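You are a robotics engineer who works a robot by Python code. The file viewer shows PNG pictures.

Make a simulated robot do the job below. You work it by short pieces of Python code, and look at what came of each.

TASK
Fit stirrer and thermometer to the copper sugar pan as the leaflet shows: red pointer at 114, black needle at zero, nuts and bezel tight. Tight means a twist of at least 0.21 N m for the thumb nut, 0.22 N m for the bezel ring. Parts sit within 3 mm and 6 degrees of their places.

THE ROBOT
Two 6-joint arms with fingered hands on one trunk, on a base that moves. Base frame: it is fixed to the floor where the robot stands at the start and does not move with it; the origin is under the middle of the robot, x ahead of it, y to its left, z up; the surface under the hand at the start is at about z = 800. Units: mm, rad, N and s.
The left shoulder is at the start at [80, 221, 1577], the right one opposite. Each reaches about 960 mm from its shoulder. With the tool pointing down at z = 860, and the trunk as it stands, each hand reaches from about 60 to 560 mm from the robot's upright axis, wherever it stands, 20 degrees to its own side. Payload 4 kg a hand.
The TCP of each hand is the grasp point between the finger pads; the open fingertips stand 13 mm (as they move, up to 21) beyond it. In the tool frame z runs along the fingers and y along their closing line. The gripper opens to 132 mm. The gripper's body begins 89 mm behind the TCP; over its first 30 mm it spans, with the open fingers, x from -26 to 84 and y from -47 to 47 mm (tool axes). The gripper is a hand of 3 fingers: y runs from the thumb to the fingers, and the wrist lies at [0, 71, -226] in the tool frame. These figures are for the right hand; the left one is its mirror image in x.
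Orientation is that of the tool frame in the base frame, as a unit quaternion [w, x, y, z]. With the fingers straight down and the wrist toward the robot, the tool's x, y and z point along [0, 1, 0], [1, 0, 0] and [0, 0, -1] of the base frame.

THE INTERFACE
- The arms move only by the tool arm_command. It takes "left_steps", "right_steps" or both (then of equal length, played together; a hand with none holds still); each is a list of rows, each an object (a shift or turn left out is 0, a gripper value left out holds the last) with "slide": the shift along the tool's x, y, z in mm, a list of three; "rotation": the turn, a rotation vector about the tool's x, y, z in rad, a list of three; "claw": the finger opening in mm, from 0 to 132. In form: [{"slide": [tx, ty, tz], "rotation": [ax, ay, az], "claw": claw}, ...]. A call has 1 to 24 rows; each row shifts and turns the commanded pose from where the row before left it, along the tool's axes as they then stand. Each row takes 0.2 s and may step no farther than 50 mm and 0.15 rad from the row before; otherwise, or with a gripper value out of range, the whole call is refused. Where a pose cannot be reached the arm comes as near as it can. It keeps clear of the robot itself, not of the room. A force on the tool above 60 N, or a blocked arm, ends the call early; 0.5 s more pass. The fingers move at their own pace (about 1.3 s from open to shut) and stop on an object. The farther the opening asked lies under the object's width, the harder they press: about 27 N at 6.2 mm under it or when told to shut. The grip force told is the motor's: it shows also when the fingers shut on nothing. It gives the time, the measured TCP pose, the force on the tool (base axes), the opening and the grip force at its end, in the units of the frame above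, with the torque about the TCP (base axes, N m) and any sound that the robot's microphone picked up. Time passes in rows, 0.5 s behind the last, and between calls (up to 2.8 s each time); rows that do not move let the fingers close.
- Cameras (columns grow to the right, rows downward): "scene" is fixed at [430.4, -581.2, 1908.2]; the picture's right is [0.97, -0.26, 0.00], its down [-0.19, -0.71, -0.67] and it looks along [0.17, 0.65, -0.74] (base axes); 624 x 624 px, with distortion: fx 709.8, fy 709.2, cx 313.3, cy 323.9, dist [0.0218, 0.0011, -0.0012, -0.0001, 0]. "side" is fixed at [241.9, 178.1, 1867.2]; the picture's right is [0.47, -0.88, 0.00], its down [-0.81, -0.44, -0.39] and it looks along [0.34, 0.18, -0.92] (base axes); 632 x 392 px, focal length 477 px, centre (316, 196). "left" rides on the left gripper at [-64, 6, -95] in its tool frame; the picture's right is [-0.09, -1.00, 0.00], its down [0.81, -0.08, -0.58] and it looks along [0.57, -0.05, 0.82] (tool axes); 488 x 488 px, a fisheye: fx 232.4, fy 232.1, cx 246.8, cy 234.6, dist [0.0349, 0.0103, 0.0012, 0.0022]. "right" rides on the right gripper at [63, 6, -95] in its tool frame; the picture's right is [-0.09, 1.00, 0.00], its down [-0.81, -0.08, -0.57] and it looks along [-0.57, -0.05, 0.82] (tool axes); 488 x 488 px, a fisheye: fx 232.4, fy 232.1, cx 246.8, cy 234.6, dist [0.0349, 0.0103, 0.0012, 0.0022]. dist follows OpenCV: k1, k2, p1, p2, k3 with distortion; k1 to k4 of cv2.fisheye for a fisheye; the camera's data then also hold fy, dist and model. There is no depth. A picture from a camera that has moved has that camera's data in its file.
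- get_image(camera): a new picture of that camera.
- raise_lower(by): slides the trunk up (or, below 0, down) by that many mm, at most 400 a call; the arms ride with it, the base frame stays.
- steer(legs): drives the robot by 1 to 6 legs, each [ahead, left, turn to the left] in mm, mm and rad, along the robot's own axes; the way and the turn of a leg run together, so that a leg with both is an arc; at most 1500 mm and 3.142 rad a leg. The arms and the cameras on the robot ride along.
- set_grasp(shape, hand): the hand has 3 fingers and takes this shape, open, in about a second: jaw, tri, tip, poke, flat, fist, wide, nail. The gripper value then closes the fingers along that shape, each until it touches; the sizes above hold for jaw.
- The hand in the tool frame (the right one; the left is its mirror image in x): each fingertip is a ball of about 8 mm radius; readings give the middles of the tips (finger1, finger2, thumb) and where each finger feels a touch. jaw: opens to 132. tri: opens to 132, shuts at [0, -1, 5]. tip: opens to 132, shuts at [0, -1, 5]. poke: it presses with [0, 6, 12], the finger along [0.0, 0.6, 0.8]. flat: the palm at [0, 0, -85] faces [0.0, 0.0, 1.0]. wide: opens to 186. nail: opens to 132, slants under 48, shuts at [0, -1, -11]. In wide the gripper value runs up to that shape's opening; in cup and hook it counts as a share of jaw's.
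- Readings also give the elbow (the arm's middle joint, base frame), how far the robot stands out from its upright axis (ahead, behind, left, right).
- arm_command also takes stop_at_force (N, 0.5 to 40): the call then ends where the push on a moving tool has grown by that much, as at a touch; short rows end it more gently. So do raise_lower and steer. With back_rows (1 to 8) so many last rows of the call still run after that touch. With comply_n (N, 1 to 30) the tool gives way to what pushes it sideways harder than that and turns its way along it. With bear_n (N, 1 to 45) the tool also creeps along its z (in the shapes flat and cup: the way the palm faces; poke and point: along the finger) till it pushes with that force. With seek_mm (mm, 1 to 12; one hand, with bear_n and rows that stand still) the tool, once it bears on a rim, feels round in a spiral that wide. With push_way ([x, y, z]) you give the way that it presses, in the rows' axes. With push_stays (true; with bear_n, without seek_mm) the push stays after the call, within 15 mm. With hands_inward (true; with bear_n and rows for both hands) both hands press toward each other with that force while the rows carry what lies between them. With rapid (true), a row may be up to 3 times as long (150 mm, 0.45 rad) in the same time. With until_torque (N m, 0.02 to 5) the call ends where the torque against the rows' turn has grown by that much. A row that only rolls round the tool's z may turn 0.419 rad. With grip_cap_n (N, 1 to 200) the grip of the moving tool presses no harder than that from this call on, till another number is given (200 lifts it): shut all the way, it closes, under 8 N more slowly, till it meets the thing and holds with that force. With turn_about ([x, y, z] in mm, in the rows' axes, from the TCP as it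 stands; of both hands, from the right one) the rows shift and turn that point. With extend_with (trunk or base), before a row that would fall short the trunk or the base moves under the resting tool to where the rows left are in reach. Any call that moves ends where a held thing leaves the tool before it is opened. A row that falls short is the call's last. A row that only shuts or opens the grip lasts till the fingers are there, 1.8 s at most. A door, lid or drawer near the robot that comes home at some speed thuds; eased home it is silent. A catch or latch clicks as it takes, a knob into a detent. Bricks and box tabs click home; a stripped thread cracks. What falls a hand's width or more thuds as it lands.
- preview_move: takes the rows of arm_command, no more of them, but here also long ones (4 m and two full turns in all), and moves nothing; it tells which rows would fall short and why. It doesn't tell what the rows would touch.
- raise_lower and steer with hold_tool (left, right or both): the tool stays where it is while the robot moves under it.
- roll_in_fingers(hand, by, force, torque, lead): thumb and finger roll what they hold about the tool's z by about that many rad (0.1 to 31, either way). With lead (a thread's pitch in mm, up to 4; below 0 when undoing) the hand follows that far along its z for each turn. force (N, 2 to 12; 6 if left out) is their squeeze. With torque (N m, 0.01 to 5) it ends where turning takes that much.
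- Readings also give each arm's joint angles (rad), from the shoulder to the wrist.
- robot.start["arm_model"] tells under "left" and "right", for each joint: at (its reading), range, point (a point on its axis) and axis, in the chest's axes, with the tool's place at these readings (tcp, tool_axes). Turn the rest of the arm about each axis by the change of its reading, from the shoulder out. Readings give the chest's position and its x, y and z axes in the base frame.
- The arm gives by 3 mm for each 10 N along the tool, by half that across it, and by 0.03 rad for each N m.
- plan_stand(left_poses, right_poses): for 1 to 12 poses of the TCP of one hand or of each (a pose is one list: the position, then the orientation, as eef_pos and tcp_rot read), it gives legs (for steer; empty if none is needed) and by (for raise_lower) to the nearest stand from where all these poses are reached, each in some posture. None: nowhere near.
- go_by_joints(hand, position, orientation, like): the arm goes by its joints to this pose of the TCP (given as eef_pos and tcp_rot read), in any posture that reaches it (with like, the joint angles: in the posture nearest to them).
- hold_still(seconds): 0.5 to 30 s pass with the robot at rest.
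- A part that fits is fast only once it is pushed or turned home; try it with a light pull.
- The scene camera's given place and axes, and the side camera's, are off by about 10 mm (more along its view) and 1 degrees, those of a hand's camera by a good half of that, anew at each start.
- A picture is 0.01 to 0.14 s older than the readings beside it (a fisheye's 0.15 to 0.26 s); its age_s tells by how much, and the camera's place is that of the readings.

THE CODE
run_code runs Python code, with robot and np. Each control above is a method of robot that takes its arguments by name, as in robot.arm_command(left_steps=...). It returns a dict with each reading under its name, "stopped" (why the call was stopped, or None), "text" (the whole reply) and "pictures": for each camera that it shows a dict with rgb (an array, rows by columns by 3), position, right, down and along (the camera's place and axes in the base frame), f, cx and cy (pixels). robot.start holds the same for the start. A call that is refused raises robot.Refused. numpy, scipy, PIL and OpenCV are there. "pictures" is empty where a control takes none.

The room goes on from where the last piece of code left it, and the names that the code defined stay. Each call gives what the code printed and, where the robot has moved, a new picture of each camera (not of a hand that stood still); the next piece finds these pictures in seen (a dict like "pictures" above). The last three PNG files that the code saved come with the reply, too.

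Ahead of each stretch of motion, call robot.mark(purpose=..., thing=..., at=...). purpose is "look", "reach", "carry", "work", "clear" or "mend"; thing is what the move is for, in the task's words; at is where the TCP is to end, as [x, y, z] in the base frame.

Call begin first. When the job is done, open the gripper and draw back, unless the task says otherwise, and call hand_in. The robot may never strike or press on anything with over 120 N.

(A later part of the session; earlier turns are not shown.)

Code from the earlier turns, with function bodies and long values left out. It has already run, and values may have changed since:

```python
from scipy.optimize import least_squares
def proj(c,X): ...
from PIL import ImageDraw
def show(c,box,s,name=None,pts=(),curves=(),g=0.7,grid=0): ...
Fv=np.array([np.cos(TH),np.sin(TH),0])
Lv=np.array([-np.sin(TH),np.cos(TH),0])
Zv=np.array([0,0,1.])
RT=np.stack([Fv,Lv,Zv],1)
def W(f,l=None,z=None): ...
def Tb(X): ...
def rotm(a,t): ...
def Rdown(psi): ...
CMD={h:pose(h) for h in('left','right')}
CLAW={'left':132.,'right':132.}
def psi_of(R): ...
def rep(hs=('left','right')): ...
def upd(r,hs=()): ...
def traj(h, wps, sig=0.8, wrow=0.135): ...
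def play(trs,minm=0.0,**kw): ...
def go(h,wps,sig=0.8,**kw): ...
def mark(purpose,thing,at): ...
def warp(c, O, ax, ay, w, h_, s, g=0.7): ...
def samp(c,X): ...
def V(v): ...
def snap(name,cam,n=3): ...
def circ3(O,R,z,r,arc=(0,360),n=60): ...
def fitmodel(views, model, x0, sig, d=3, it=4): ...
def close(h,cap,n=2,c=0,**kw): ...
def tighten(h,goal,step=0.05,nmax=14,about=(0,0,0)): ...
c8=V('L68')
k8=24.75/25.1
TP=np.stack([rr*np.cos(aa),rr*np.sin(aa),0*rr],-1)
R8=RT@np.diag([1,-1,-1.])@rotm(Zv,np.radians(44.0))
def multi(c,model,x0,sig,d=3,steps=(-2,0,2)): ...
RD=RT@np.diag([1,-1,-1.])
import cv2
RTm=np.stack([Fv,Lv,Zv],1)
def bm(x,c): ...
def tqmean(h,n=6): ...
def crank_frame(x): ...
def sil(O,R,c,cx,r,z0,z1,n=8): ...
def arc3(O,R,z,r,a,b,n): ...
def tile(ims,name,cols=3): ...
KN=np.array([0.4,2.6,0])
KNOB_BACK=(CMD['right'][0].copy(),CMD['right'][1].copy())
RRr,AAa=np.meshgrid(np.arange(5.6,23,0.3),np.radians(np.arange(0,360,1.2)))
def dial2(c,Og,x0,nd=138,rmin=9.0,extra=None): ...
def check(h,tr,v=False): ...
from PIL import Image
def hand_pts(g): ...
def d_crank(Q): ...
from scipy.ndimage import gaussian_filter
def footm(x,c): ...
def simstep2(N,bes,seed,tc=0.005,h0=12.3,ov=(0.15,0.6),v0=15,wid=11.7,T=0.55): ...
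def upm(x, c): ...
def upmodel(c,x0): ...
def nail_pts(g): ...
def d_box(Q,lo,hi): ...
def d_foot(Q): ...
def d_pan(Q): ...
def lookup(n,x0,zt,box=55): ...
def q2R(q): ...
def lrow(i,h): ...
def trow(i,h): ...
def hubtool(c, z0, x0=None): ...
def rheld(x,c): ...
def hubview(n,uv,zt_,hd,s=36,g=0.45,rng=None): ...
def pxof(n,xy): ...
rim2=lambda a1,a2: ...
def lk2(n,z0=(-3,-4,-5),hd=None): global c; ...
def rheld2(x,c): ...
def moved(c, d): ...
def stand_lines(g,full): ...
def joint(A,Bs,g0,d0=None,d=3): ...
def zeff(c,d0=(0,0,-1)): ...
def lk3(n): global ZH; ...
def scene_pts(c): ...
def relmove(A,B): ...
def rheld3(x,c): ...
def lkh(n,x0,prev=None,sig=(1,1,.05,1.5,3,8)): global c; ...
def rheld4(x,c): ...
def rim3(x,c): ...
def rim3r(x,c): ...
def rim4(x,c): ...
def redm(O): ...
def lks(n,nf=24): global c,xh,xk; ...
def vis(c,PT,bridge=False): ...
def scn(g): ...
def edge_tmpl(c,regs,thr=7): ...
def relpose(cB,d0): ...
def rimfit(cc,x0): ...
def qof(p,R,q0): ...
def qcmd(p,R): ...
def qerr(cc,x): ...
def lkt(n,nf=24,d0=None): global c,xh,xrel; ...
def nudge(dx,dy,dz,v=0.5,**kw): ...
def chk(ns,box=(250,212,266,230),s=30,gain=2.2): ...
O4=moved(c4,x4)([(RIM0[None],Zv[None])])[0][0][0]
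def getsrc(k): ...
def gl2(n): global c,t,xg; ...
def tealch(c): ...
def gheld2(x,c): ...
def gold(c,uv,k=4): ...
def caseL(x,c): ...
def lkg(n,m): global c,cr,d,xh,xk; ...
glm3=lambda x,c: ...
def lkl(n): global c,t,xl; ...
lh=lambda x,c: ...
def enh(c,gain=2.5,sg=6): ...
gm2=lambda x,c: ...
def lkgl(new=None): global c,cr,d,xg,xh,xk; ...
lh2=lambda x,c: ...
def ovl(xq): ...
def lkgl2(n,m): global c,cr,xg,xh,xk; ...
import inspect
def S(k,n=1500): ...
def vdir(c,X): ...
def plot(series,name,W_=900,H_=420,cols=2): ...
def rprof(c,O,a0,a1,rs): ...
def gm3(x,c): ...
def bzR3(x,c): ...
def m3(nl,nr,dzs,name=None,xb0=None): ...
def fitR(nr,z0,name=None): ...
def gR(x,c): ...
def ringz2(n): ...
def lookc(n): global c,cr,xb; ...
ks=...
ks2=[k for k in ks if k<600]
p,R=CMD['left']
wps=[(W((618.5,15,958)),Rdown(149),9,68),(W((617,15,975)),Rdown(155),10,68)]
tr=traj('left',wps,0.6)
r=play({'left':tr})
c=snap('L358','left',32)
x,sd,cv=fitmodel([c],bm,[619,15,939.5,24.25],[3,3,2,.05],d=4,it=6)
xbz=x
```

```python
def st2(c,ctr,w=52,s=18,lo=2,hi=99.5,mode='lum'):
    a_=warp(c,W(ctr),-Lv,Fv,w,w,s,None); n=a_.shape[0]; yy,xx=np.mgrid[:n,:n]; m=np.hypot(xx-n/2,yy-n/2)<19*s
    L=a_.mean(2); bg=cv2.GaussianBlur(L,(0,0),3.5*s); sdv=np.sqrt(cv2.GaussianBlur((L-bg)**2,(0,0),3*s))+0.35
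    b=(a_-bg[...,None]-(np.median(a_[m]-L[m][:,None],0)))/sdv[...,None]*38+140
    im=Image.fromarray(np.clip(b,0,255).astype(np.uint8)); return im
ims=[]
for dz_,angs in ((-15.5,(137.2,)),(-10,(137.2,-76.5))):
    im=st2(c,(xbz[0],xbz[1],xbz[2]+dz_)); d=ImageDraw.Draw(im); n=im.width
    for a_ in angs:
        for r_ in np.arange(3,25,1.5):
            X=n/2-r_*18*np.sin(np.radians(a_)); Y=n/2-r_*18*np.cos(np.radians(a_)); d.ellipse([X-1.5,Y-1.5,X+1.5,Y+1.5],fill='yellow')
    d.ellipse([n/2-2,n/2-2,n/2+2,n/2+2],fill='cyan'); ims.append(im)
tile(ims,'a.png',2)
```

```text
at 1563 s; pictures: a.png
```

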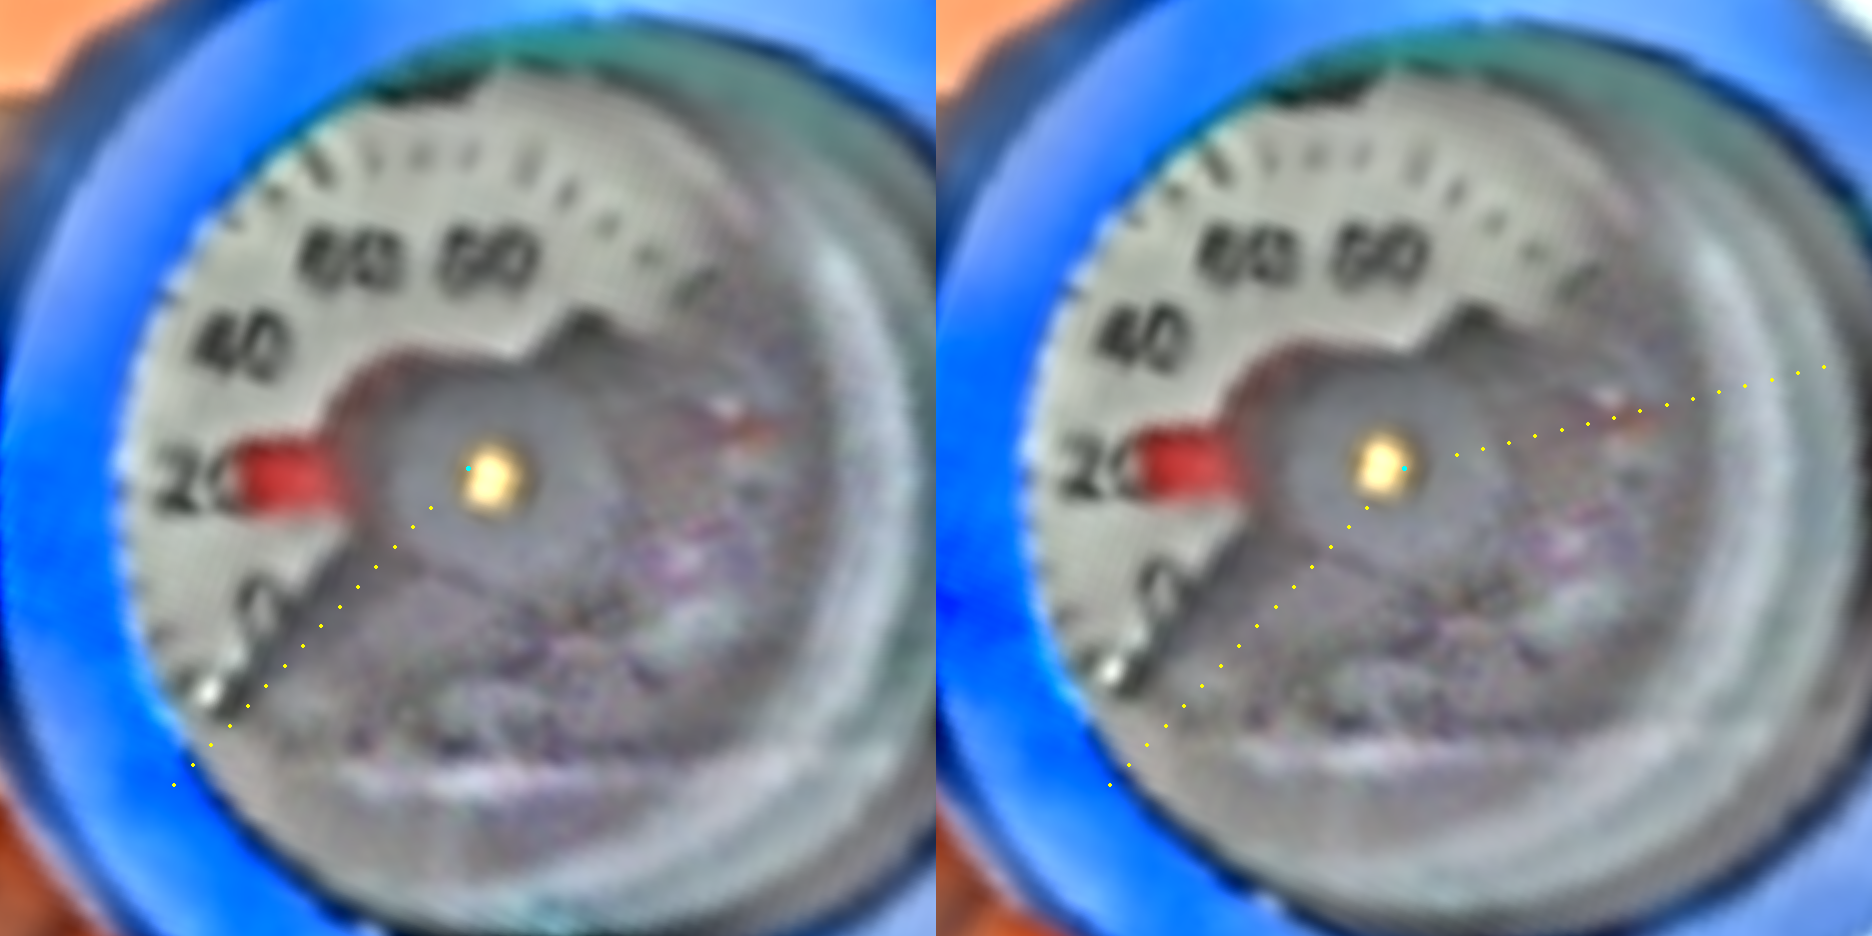

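```python
ks=[]
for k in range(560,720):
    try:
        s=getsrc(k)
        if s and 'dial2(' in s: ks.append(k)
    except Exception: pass
print(ks)
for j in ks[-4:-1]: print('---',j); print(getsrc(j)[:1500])
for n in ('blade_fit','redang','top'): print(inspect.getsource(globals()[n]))
```

```text
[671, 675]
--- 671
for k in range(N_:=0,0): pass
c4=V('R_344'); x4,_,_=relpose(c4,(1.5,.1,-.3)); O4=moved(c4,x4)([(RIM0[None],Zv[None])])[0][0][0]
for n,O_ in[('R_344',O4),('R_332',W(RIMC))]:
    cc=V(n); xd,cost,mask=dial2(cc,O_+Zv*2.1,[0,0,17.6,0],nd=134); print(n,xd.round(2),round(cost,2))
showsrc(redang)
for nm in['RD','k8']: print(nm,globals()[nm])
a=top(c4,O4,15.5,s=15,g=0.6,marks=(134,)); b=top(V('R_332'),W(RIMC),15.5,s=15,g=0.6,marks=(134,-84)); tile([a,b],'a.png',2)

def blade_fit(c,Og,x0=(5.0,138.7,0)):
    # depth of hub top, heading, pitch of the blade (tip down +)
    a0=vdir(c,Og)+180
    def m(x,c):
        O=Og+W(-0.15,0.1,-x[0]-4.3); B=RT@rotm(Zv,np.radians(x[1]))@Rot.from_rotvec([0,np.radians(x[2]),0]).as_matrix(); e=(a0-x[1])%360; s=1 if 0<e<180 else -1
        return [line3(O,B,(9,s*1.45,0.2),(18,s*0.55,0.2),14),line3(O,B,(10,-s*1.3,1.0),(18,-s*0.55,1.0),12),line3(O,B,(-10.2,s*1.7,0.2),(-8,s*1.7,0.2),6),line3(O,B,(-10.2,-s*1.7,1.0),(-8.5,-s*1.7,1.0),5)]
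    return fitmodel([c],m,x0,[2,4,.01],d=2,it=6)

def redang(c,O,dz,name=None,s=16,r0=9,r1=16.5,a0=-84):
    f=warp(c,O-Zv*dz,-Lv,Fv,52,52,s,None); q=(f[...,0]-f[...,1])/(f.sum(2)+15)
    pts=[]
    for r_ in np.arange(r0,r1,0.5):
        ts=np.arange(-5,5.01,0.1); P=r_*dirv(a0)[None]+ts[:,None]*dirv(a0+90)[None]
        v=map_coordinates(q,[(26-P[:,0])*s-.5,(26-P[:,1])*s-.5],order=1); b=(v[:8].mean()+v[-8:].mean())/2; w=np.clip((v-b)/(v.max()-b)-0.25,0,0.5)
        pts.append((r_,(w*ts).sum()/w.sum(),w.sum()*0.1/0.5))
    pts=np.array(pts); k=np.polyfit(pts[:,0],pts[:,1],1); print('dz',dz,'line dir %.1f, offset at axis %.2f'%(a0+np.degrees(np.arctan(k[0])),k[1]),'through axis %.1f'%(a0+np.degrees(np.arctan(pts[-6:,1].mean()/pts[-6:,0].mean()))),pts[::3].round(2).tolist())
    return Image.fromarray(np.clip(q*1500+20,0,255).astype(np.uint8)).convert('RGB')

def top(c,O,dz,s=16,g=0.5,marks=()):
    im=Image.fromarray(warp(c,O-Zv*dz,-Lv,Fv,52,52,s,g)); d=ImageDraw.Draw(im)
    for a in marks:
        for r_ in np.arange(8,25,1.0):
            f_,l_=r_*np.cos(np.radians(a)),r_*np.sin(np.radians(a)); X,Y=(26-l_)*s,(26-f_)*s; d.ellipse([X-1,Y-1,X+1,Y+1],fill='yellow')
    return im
at 1563 s; pictures: none, as the robot has not moved
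```

```python
print(RD.round(3),k8, TP.shape, RRr.shape)
c=V('L358'); Og=W(xbz[0],xbz[1],xbz[2]-4.5)
def dial3(c,Og,x0):
    def P(x): return Og+W(x[0],x[1],-x[2])+TP@(RD@rotm(Zv,np.radians(-x[3]))).T
    X=P(np.array(x0)); q0=((X-(Og+W(x0[0],x0[1],-x0[2])))@RT)[...,:2]; an=np.degrees(np.arctan2(q0[...,1],q0[...,0]))
    d=c['position']-X; zt=Og[2]+4.5; Q=X+d*((zt-X[...,2])/d[...,2])[...,None]
    mask=(np.linalg.norm((Q-Og)[...,:2],axis=-1)<23.2)&(RRr>8.5)&(RRr<20.5)&(an>-50)&(an<130)&~((an>85)&(an<118)&(RRr<11))
    def nrm(g):
        g=np.log(g+5); m=mask.astype(float); return (g-gaussian_filter(g*m,(4,6),mode=('wrap','nearest'))/np.maximum(gaussian_filter(m,(4,6),mode=('wrap','nearest')),1e-3))*m
    T0=nrm(gaussian_filter(samp(c8,W(725.76,379.68,811)+TP/k8@R8.T)[...,1],(0.8,1.0),mode=('wrap','nearest')))
    x0=np.array(x0,float)
    def f(x):
        g=nrm(samp(c,P(x))[...,1]); return np.r_[(g/np.linalg.norm(g)-T0/np.linalg.norm(T0)).ravel(),(x-x0)[:3]*0.01]
    out=[]
    for dd in (-2,0,2):
        for da in (-4,0,4):
            s=least_squares(f,x0+[0,0,dd,da],jac=lambda x:np.stack([(f(x+d)-f(x-d))/2/d.sum() for d in np.diag([.2,.2,.4,.4])],1)); out.append((s.cost,s.x))
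    out.sort(key=lambda t:t[0]); return out
out=dial3(c,Og,[0,0,18,0]); print([(round(a_,3),b_.round(2).tolist()) for a_,b_ in out[:4]])
xd=out[0][1]; Od=Tb(Og+W(xd[0],xd[1],-xd[2])); print(Od)
for n,O_ in[('R_344',O4)]:
    cc=V(n); x_,cost,mask=dial2(cc,O_+Zv*2.1,[0,0,17.6,0],nd=134); print(n,x_.round(2),round(cost,2))
ims=[]
for dz_,angs in ((0,(137.2+xd[3],)),(8.3,(136+xd[3],)),(3.2,(-84+xd[3],96+xd[3]))):
    im=st2(c,(Od[0],Od[1],Od[2]+dz_),w=46,s=14); d=ImageDraw.Draw(im); n=im.width
    for a_ in angs:
        for r_ in np.arange(3,22,1.5):
            X=n/2-r_*14*np.sin(np.radians(a_)); Y=n/2-r_*14*np.cos(np.radians(a_)); d.ellipse([X-1.2,Y-1.2,X+1.2,Y+1.2],fill='yellow')
    d.ellipse([n/2-2,n/2-2,n/2+2,n/2+2],fill='cyan'); ims.append(im)
tile(ims,'a.png',3)
```

```text
[[ 0.93  0.38  0.  ]
 [ 0.38 -0.93  0.  ]
 [ 0.    0.   -1.  ]] 0.9860557768924302 (300, 58, 3) (300, 58)
[(np.float64(0.212), [-0.37, -0.24, 18.11, -0.16]), (np.float64(0.212), [-0.37, -0.24, 18.11, -0.16]), (np.float64(0.212), [-0.37, -0.24, 18.1, -0.16]), (np.float64(0.212), [-0.37, -0.24, 18.11, -0.17])]
[619.89  13.58 919.04]
R_344 [ 1.55  2.12 21.46  0.76] 8.0
at 1563 s; pictures: a.png
```

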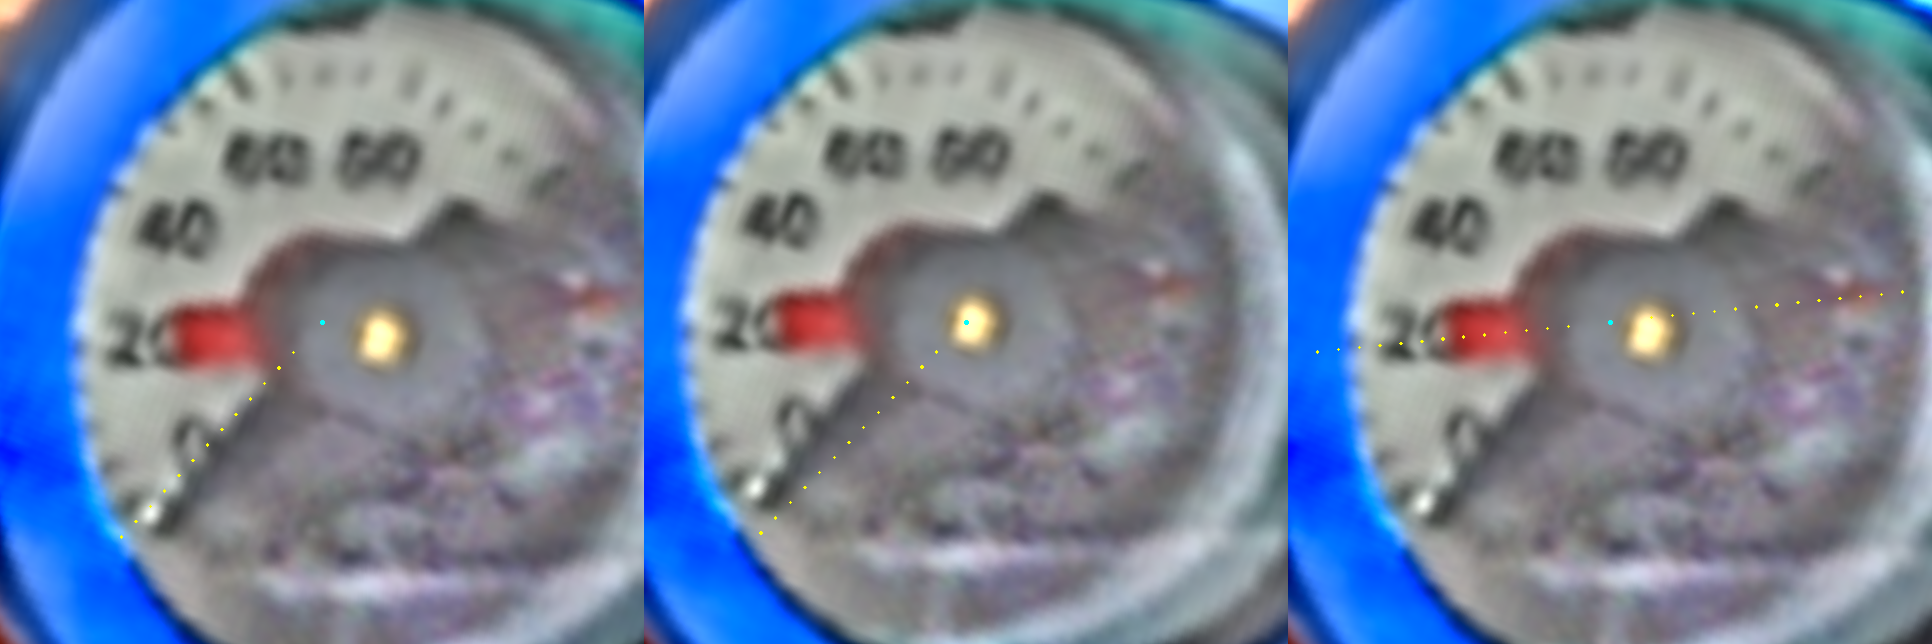

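```python
pK,RK=KNOB_BACK; print(Tb(pK),psi_of(RK),KN)
mark('mend','crank',pK)
r=upd(robot.set_grasp(shape='jaw',hand='right')); CLAW['right']=132
trL=traj('left',[(W([610,22,998]),Rdown(162),14,68),(W([596,55,1008]),Rdown(172),28,68),(W([556,150,1006]),Rdown(196),36,68),(W([535,238,995]),Rdown(216),32,68)],0.7)
trR=traj('right',[(W([649,-40,1018]),Rdown(186),36,60),(W([647,60,1016]),Rdown(194),32,30),(pK+Zv*27,RK,18,24)],0.7)
trR=[(CMD['right'][0],CMD['right'][1],g) for g in (120,108,96)]+trR
trR=[(p,R,min(g,96) if i>2 else g) for i,(p,R,g) in enumerate(trR)]
n=max(len(trL),len(trR))
for i in range(n):
    a_=trL[min(i,len(trL)-1)]; b_=trR[min(i,len(trR)-1)]
    A=a_[0]+hand_pts(a_[2])*[-1,1,1]@a_[1].T; B=b_[0]+hand_pts(b_[2])@b_[1].T
    wl=a_[0]+a_[1]@np.array([0,71,-226.]); wr_=b_[0]+b_[1]@np.array([0,71,-226.])
    print(i,Tb(a_[0]).round(0),Tb(b_[0]).round(0),round(np.linalg.norm(A[:,None]-B[None],axis=-1).min()),round(np.linalg.norm(wl-wr_)),round(d_crank(A@RT).min()-8),round(d_crank(B@RT).min()-8))
print(check('left',trL),check('right',trR))
```

```text
[644.36 112.61 978.36] -154.01304012097748 [0.4 2.6 0. ]
0 [616.  16. 978.] [ 650. -150. 1012.] 121 197 32 204
1 [613.  19. 987.] [ 650. -150. 1012.] 124 197 36 203
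2 [607.  30. 998.] [ 650. -150. 1012.] 136 202 43 203
3 [ 597.   53. 1005.] [ 650. -142. 1012.] 154 211 37 195
4 [ 584.   83. 1007.] [ 650. -115. 1014.] 162 210 25 172
5 [ 571.  114. 1007.] [ 649.  -78. 1016.] 163 204 23 139
6 [ 559.  146. 1005.] [ 649.  -42. 1017.] 163 198 50 105
7 [ 550.  177. 1003.] [ 648.   -8. 1017.] 165 194 84 76
8 [542. 208. 999.] [ 648.   25. 1017.] 166 190 120 51
9 [537. 231. 996.] [ 647.   55. 1015.] 161 184 143 36
10 [535. 238. 995.] [ 646.   77. 1012.] 149 174 148 30
11 [535. 238. 995.] [ 645.   95. 1009.] 136 162 148 20
12 [535. 238. 995.] [ 645.  109. 1006.] 127 155 148 16
13 [535. 238. 995.] [ 644.  113. 1005.] 124 153 148 15
0.34446060737633033 0.0700316068209661
at 1564 s; pictures: scene, right, side
```

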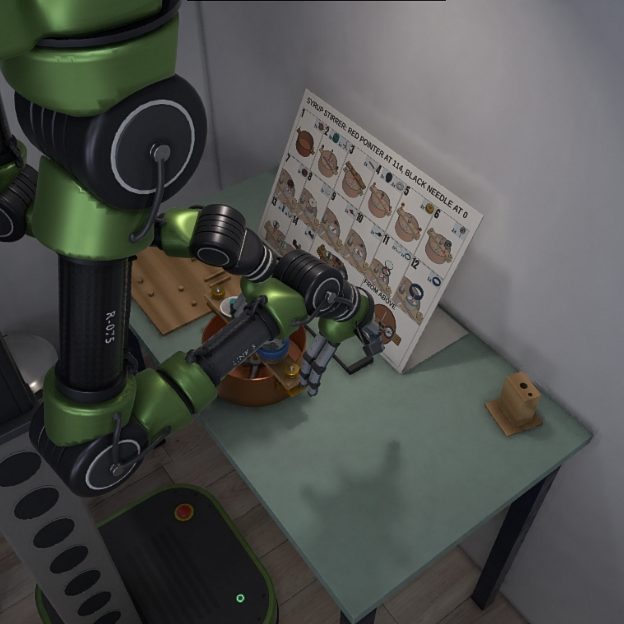

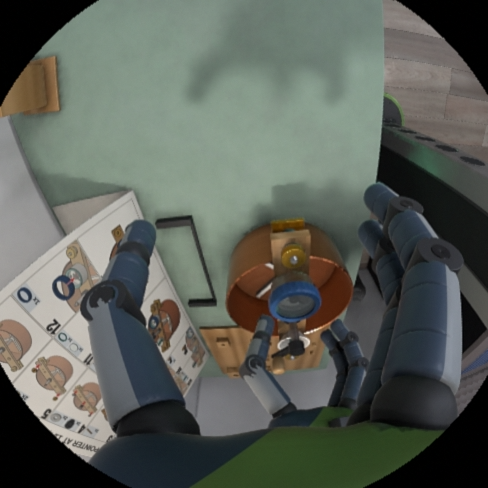

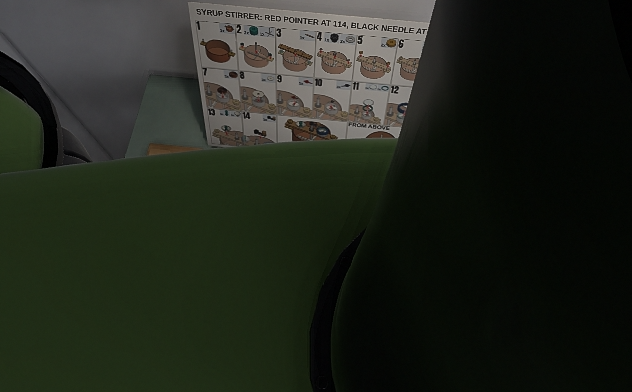

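```python
r=play({'left':trL,'right':trR},minm=0.04); print(r['stopped'])
c=snap('R_379','right',8); cl=snap('L359','left',8)
im1=show(c,(150,40,390,300),3.8,None,grid=20,g=0.55); im2=show(cl,(130,180,350,420),4.1,None,grid=20,g=0.6)
tile([im1,im2],'a.png',2)
```

```text
left T [535.7 239.  993.3] psi -144.4 tilt 0.2 d_cmd [ 0.7  1.  -1.7] 0.4 deg F [ 0.1 -0.3 -0.5] Tq [-0.    0.02  0.  ] gap 67.4 grip 0.0
right T [ 643.5  112.8 1005.1] psi -153.8 tilt 0.6 d_cmd [-0.8  0.2 -0.3] 0.2 deg F [0.1 0.2 0. ] Tq [-0.02 -0.   -0.02] gap 24.7 grip 0.1
None
at 1568 s; pictures: scene, right, left, side, a.png
```

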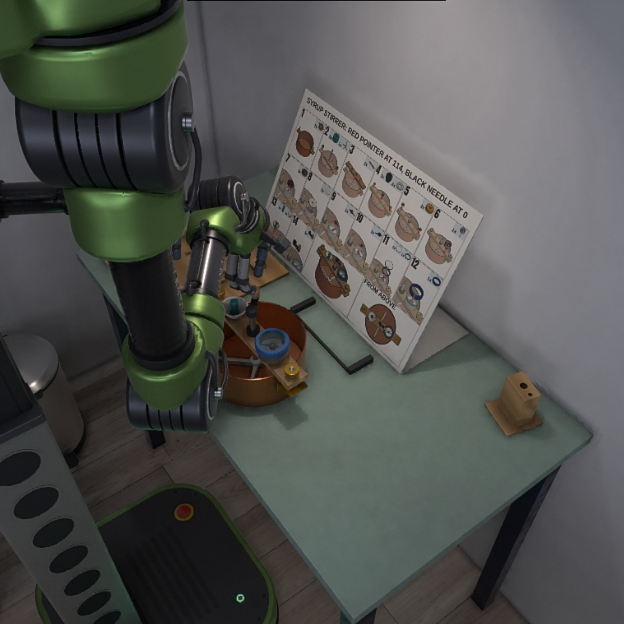

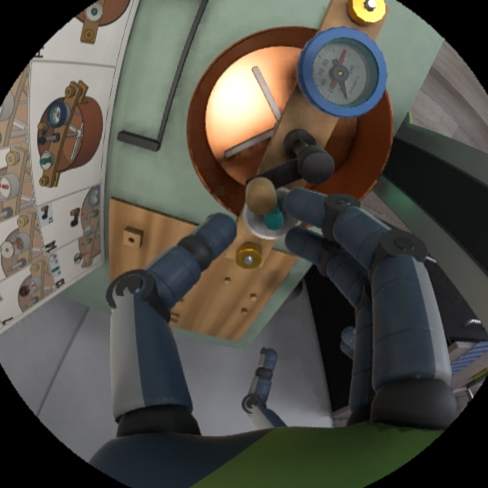

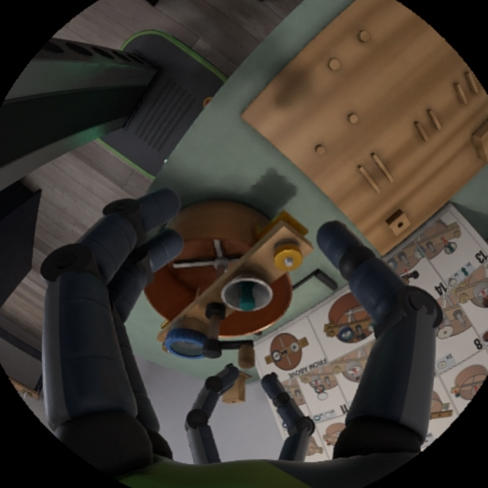

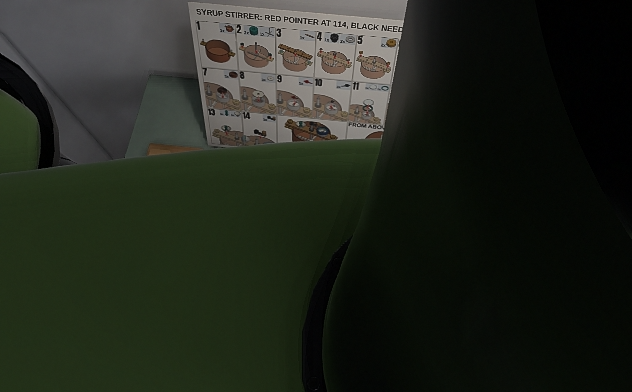

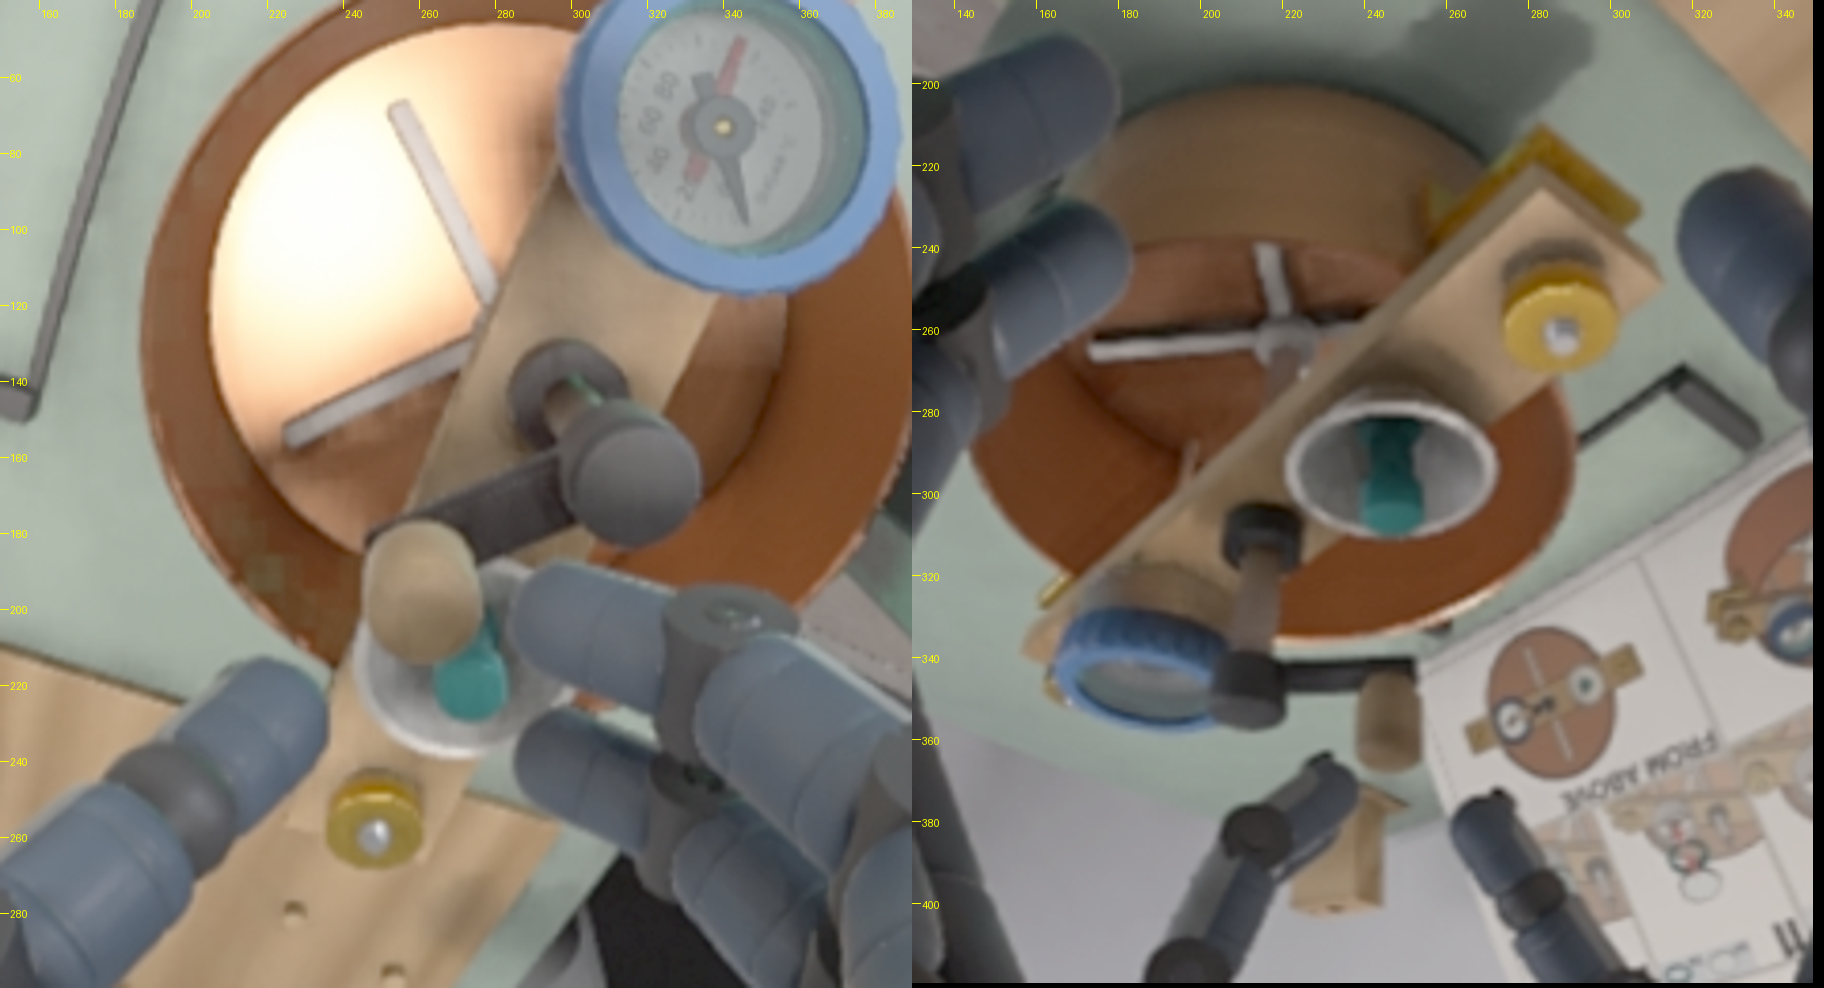

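```python
c=snap('R_379','right',32)
x,sd,cv=fitmodel([c],bm,[617,16.5,939,24.25],[3,3,2,.05],d=4,it=6); print(x.round(2)); xb2=x
Og=W(x[0],x[1],x[2]-4.5)
out=dial3(c,Og,[0,0,18,0]); print([(round(a_,3),b_.round(2).tolist()) for a_,b_ in out[:3]])
xd=out[0][1]; Od=Tb(Og+W(xd[0],xd[1],-xd[2])); print(Od)
ims=[]
for dz_,angs in ((0,(137.2+xd[3],-84+xd[3])),(5.5,(137.2+xd[3],)),(3.2,(-84+xd[3],96+xd[3]))):
    a_=warp(c,W(Od+[0,0,dz_]),-Lv,Fv,46,46,14,None); m=np.hypot(*(np.mgrid[:644,:644]-322))<19*14; lo,hi=np.percentile(a_[m],[0.5,99.5])
    im=Image.fromarray(np.clip((a_-lo)/(hi-lo)*230+10,0,255).astype(np.uint8)); d=ImageDraw.Draw(im); n=im.width
    for an_ in angs:
        for r_ in np.arange(3,23,1.5):
            X=n/2-r_*14*np.sin(np.radians(an_)); Y=n/2-r_*14*np.cos(np.radians(an_)); d.ellipse([X-1.2,Y-1.2,X+1.2,Y+1.2],fill='yellow')
    d.ellipse([n/2-2,n/2-2,n/2+2,n/2+2],fill='cyan'); ims.append(im)
tile(ims,'a.png',3)
def cm_w3(x,c):
    O,R=crank_frame(np.r_[x[:4],0,0]); s,a,b=sil(O,R,c,0,10.5,2,12,5); Ok=O+R@np.array([x[4],0,0]); s2,a2,b2=sil(O,R,c,x[4],9.1,13,24,5)
    return [arc3(O,R,13.7,10.4,a+80,a+280,24),arc3(O,R,14,10.1,a-70,a+70,14),arc3(Ok,R,25,8.95,a2+80,a2+280,24)]+s2
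s,xc,sd,cv=multi(c,cm_w3,[617.5,81,952.5,50,38.5],[2,2,1.5,4,1],d=3,steps=(-2,0,2)); print(s,xc.round(2),sd.round(2))
show(c,(230,120,350,230),12,'b.png',curves=cv[0],g=0.55)
O,R=crank_frame(np.r_[xc[:4],0,0]); kn=O+R@np.array([xc[4],0,21.]); print('knob',Tb(kn).round(2),'tool',((kn-c['tool'][0])@c['tool'][1]).round(2),'hub tool',((O-c['tool'][0])@c['tool'][1]).round(2))
```

```text
[618.27  14.3  937.97  24.25]
[(np.float64(0.213), [-0.12, 0.27, 17.42, -0.35]), (np.float64(0.213), [-0.13, 0.27, 17.44, -0.34]), (np.float64(0.213), [-0.09, 0.3, 17.28, -0.36])]
[618.15  14.58 916.05]
0.6166143209459236 [618.73  79.69 956.08  48.48  38.44] [0.28 0.17 0.66 0.26 0.24]
knob [644.21 108.47 977.08] tool [ 3.44  2.1  28.29] hub tool [18.   37.72 49.22]
at 1568 s; pictures: a.png, b.png
```

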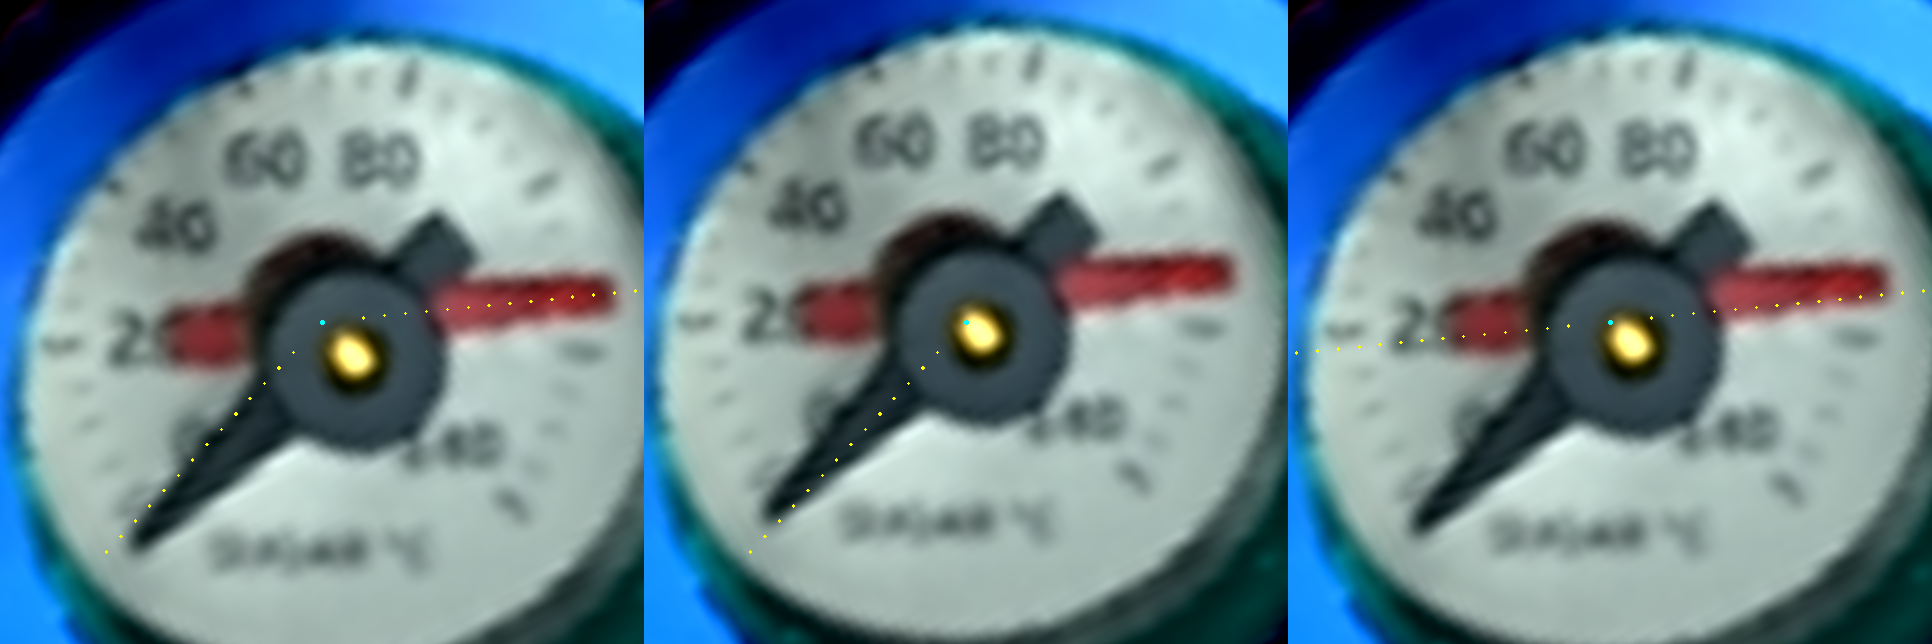

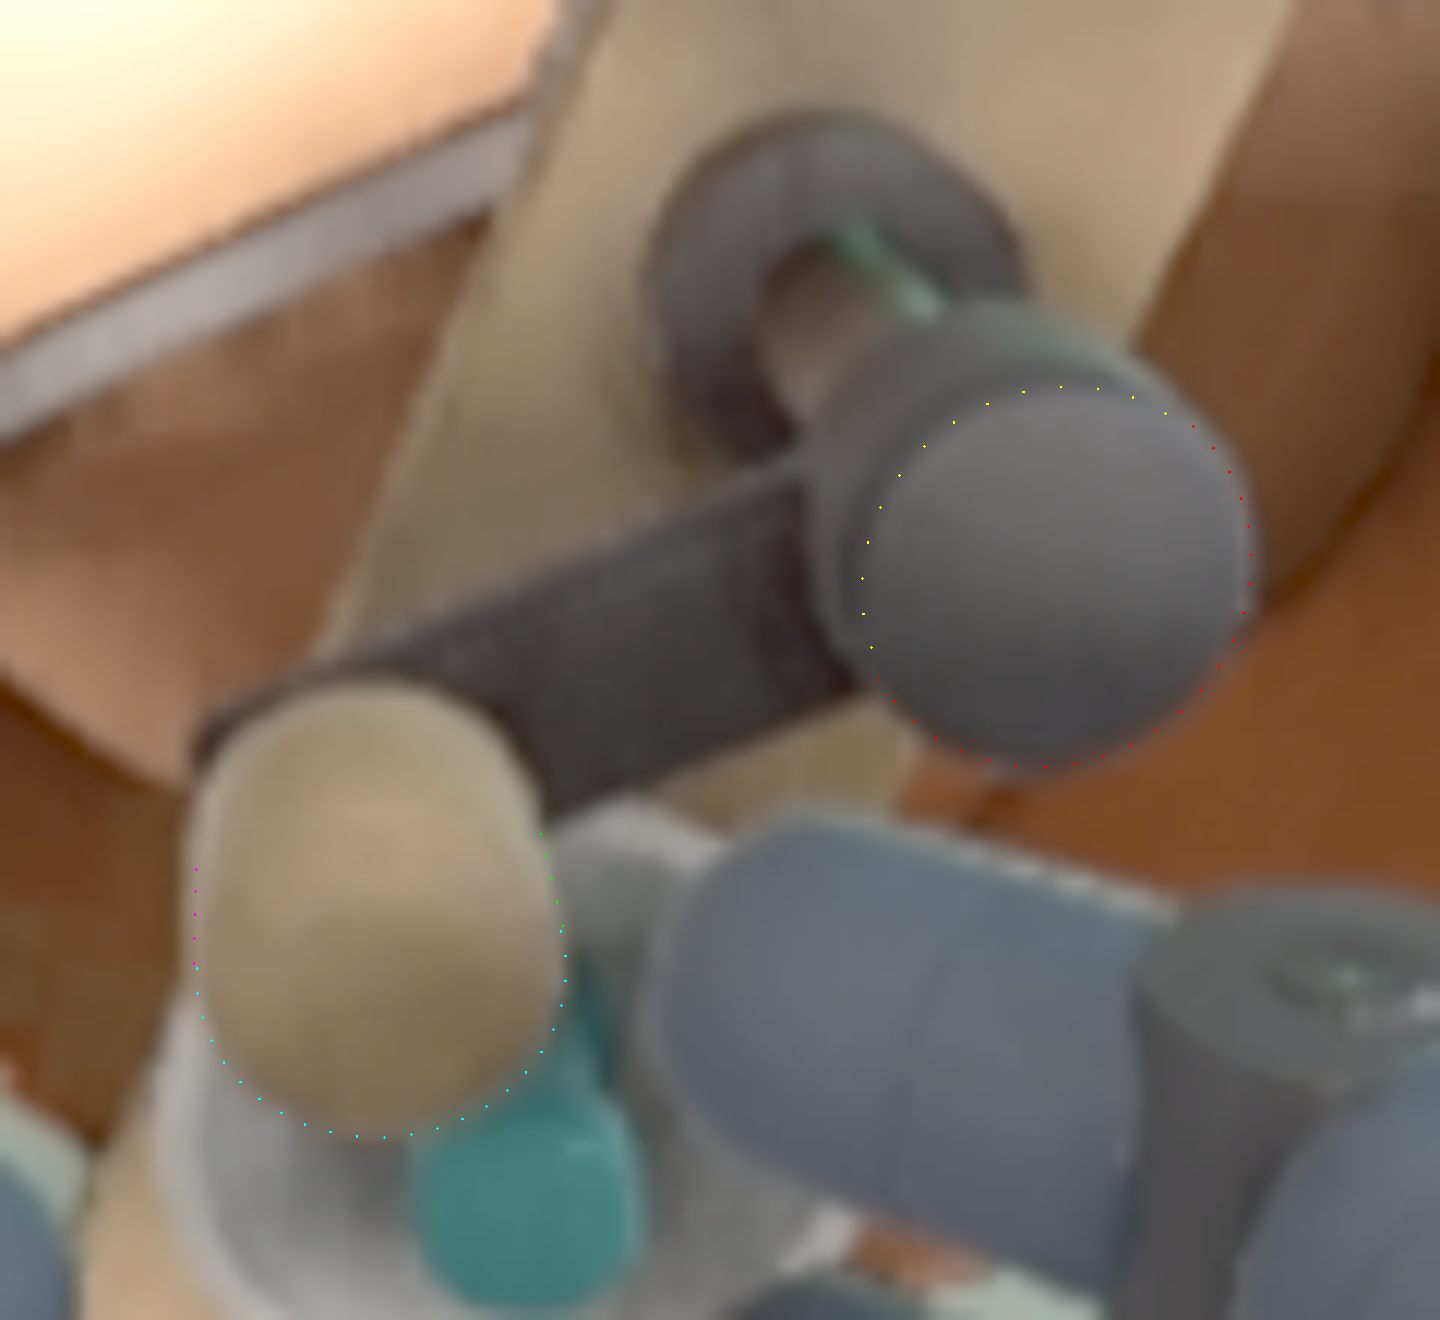

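```python
def cm_w4(x,c):
    O,R=crank_frame(np.r_[x[:4],0,0]); s,a,b=sil(O,R,c,0,10.5,2,12,5); Ok=O+R@np.array([38.3,0,0]); s2,a2,b2=sil(O,R,c,38.3,9.1,13,24,5)
    return [arc3(O,R,13.7,10.4,a+100,a+260,24),arc3(O,R,0.4,10.6,a-70,a+70,14),arc3(Ok,R,25,8.95,a2+80,a2+280,24)]+s2+s
ims=[]
for n in ('L194','L359'):
    c_=V(n); x,sd,cv=fitmodel([c_],cm_w4,[618,80,953,49],[3,3,3,3],d=3,it=6); print(n,x.round(2),sd.round(2))
    xb_,sd,cv2_=fitmodel([c_],lambda x,c:[circ3(W(x[:3]),RTm,0,27,(0,355),72)],[617,141,925],[3,3,3],d=3,it=6); print('  funnel rim',xb_.round(2))
    u,v=proj(c_,W((625,95,945))[None])[0]; ims.append(show(c_,(u-50,v-55,u+50,v+45),9,g=0.6,curves=cv[0]+cv2_[0]))
tile(ims,'a.png',2)
x,sd,cv=fitmodel([V('R_379'),V('L359')],cm_w4,[618,80,953,49],[3,3,3,3],d=3,it=6); print('both',x.round(2))
for z in (951.5,953.5):
    s,xc,sd,cv=multi(V('R_379'),cm_w3,[618,81,z,49,38.5],[2,2,0.01,4,1],d=3,steps=(-1,0,1)); O,R=crank_frame(np.r_[xc[:4],0,0]); kn=O+R@np.array([xc[4],0,21.]); print(xc.round(2),'knob',Tb(kn).round(2),'tool',((kn-c['tool'][0])@c['tool'][1]).round(2))
```

```text
L194 [619.21  83.43 954.42  53.93] [0.73 1.02 0.6  0.94]
  funnel rim [615.49 146.01 925.55]
L359 [621.15  77.91 955.64  39.49] [0.69 0.93 0.55 0.85]
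  funnel rim [614.8  144.52 929.06]
both [619.36  79.42 957.09  48.33]
[617.1   80.89 951.5   49.25  39.4 ] knob [642.82 110.74 972.5 ] tool [ 0.76  2.38 32.86]
[617.82  80.37 953.5   48.97  39.01] knob [643.43 109.8  974.5 ] tool [ 1.9   2.23 30.87]
at 1568 s; pictures: a.png
```

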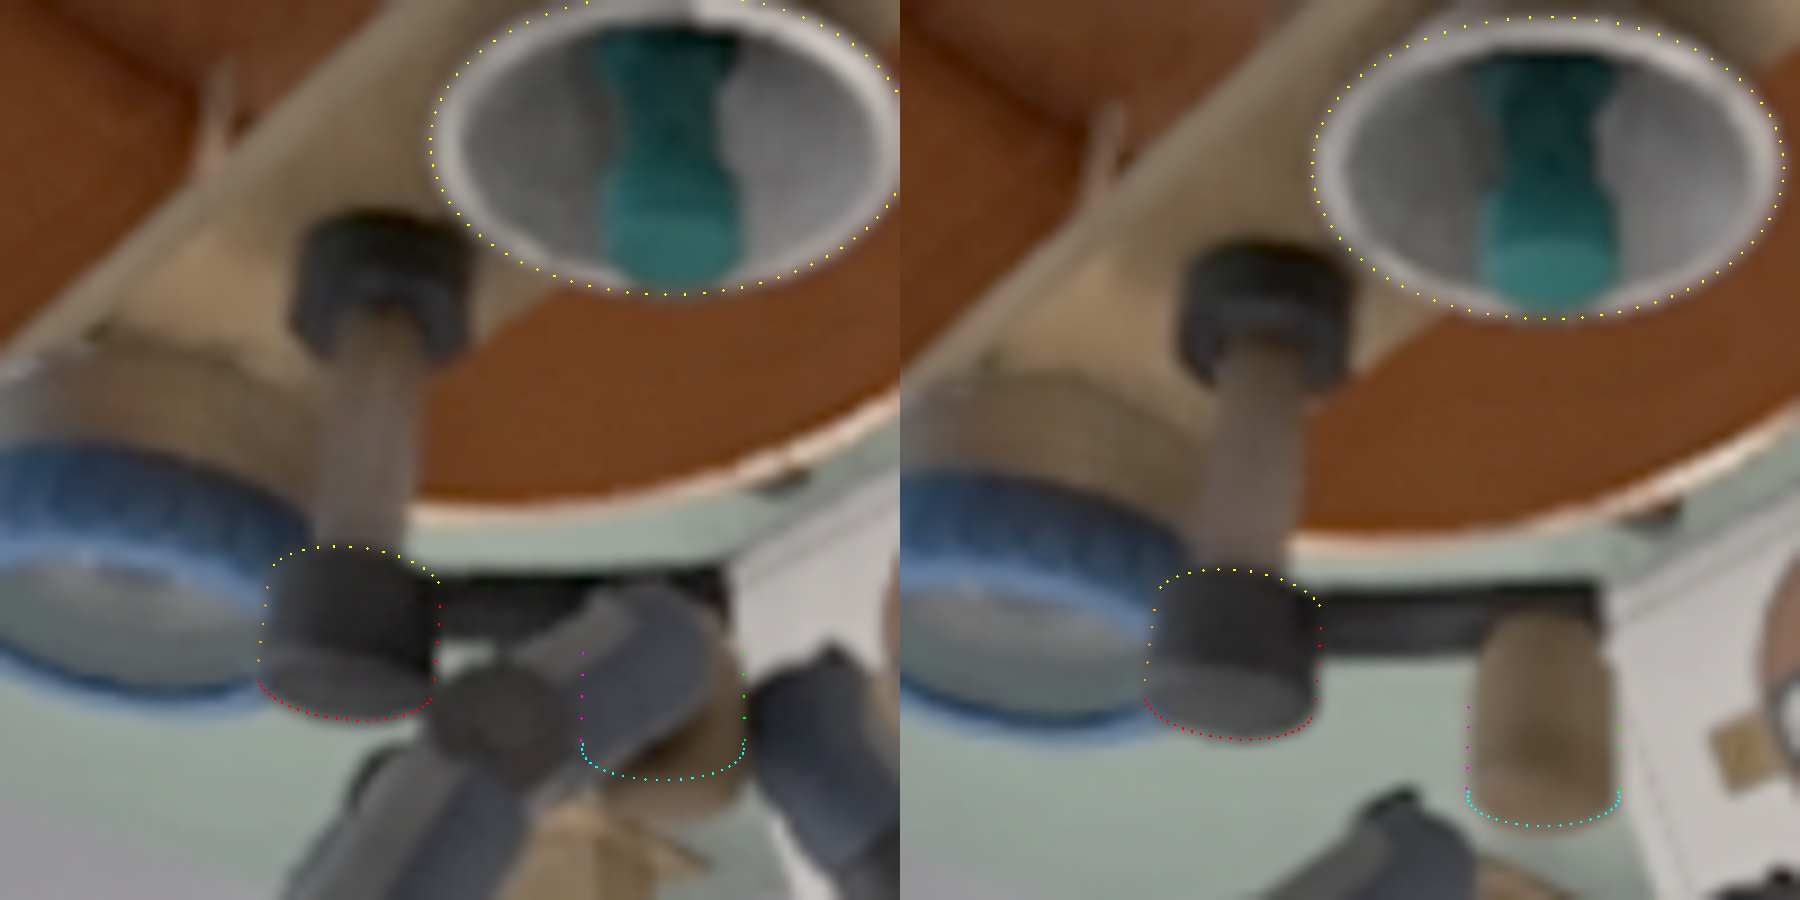

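```python
KN=np.array([0.8,1.1,0.]); Oc_=W([617.4,80.6,951.6]); zk=978.0; a0=49.1; RAD=39.2
p0=Oc_+W([RAD*np.cos(np.radians(a0)),RAD*np.sin(np.radians(a0)),0])-RK@KN; p0[2]=zk; print(Tb(p0),Tb(pK))
r=go('right',[(np.r_[p0[:2],995],RK,7,23),(p0,RK,6,20)],sig=0.5,stop_at_force=4); print(r['stopped'],r.get('right_touch'))
if not r['stopped']: r=close('right',4,1)
c=snap('R_380','right',8)
def hb_(x,c):
    O,R=crank_frame(np.r_[x[0],x[1],x[2],49,0,0]); s,a,b=sil(O,R,c,0,10.6,2,12,5)
    return [arc3(O,R,0.4,10.6,a-60,a+85,16),arc3(O,R,14,10.1,a-70,a+70,14),arc3(O,R,13.7,10.6,a-150,a-90,8)]+s
s,xh_,sd,cv=multi(c,hb_,[617.6,80.5,953],[3,3,0.5],d=3,steps=(-2,0,2)); print(s,xh_.round(2))
pT,RT_=c['tool']; hubt=(W(xh_)-pT)@RT_; print('hub in tool',hubt.round(2),'radius to knob',np.hypot(hubt[0]-1.0,hubt[1]-1.0))
show(c,(200,130,380,290),8,'a.png',curves=cv[0],g=0.55)
```

```text
[643.7  111.43 978.  ] [644.36 112.61 978.36]
right T [643.2 111.3 976.5] psi -153.8 tilt 0.7 d_cmd [-0.5 -0.1 -1.5] 0.3 deg F [0.7 1.4 0.1] Tq [0.01 0.01 0.01] gap 19.4 grip 0.0
None [[14.0, 25.1, 9.3], None, None]
right T [643.4 111.3 976.2] psi -153.8 tilt 0.6 d_cmd [-0.3 -0.2 -1.8] 0.2 deg F [-0.2  1.4  0. ] Tq [ 0.01  0.04 -0.01] gap 7.8 grip 3.4
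[[11.6, 14.4, 5.8], [-12.0, 5.7, 4.3], [-0.5, -14.2, 3.8]] [[7.2, 7.2, 6.1], [-4.4, 4.0, 4.9], [2.0, -7.0, 3.9]]
0.43286067856670307 [617.2   79.4  953.56]
hub in tool [17.01 37.99 24.37] radius to knob 40.300548421387546
at 1571 s; pictures: scene, right, side, a.png
```

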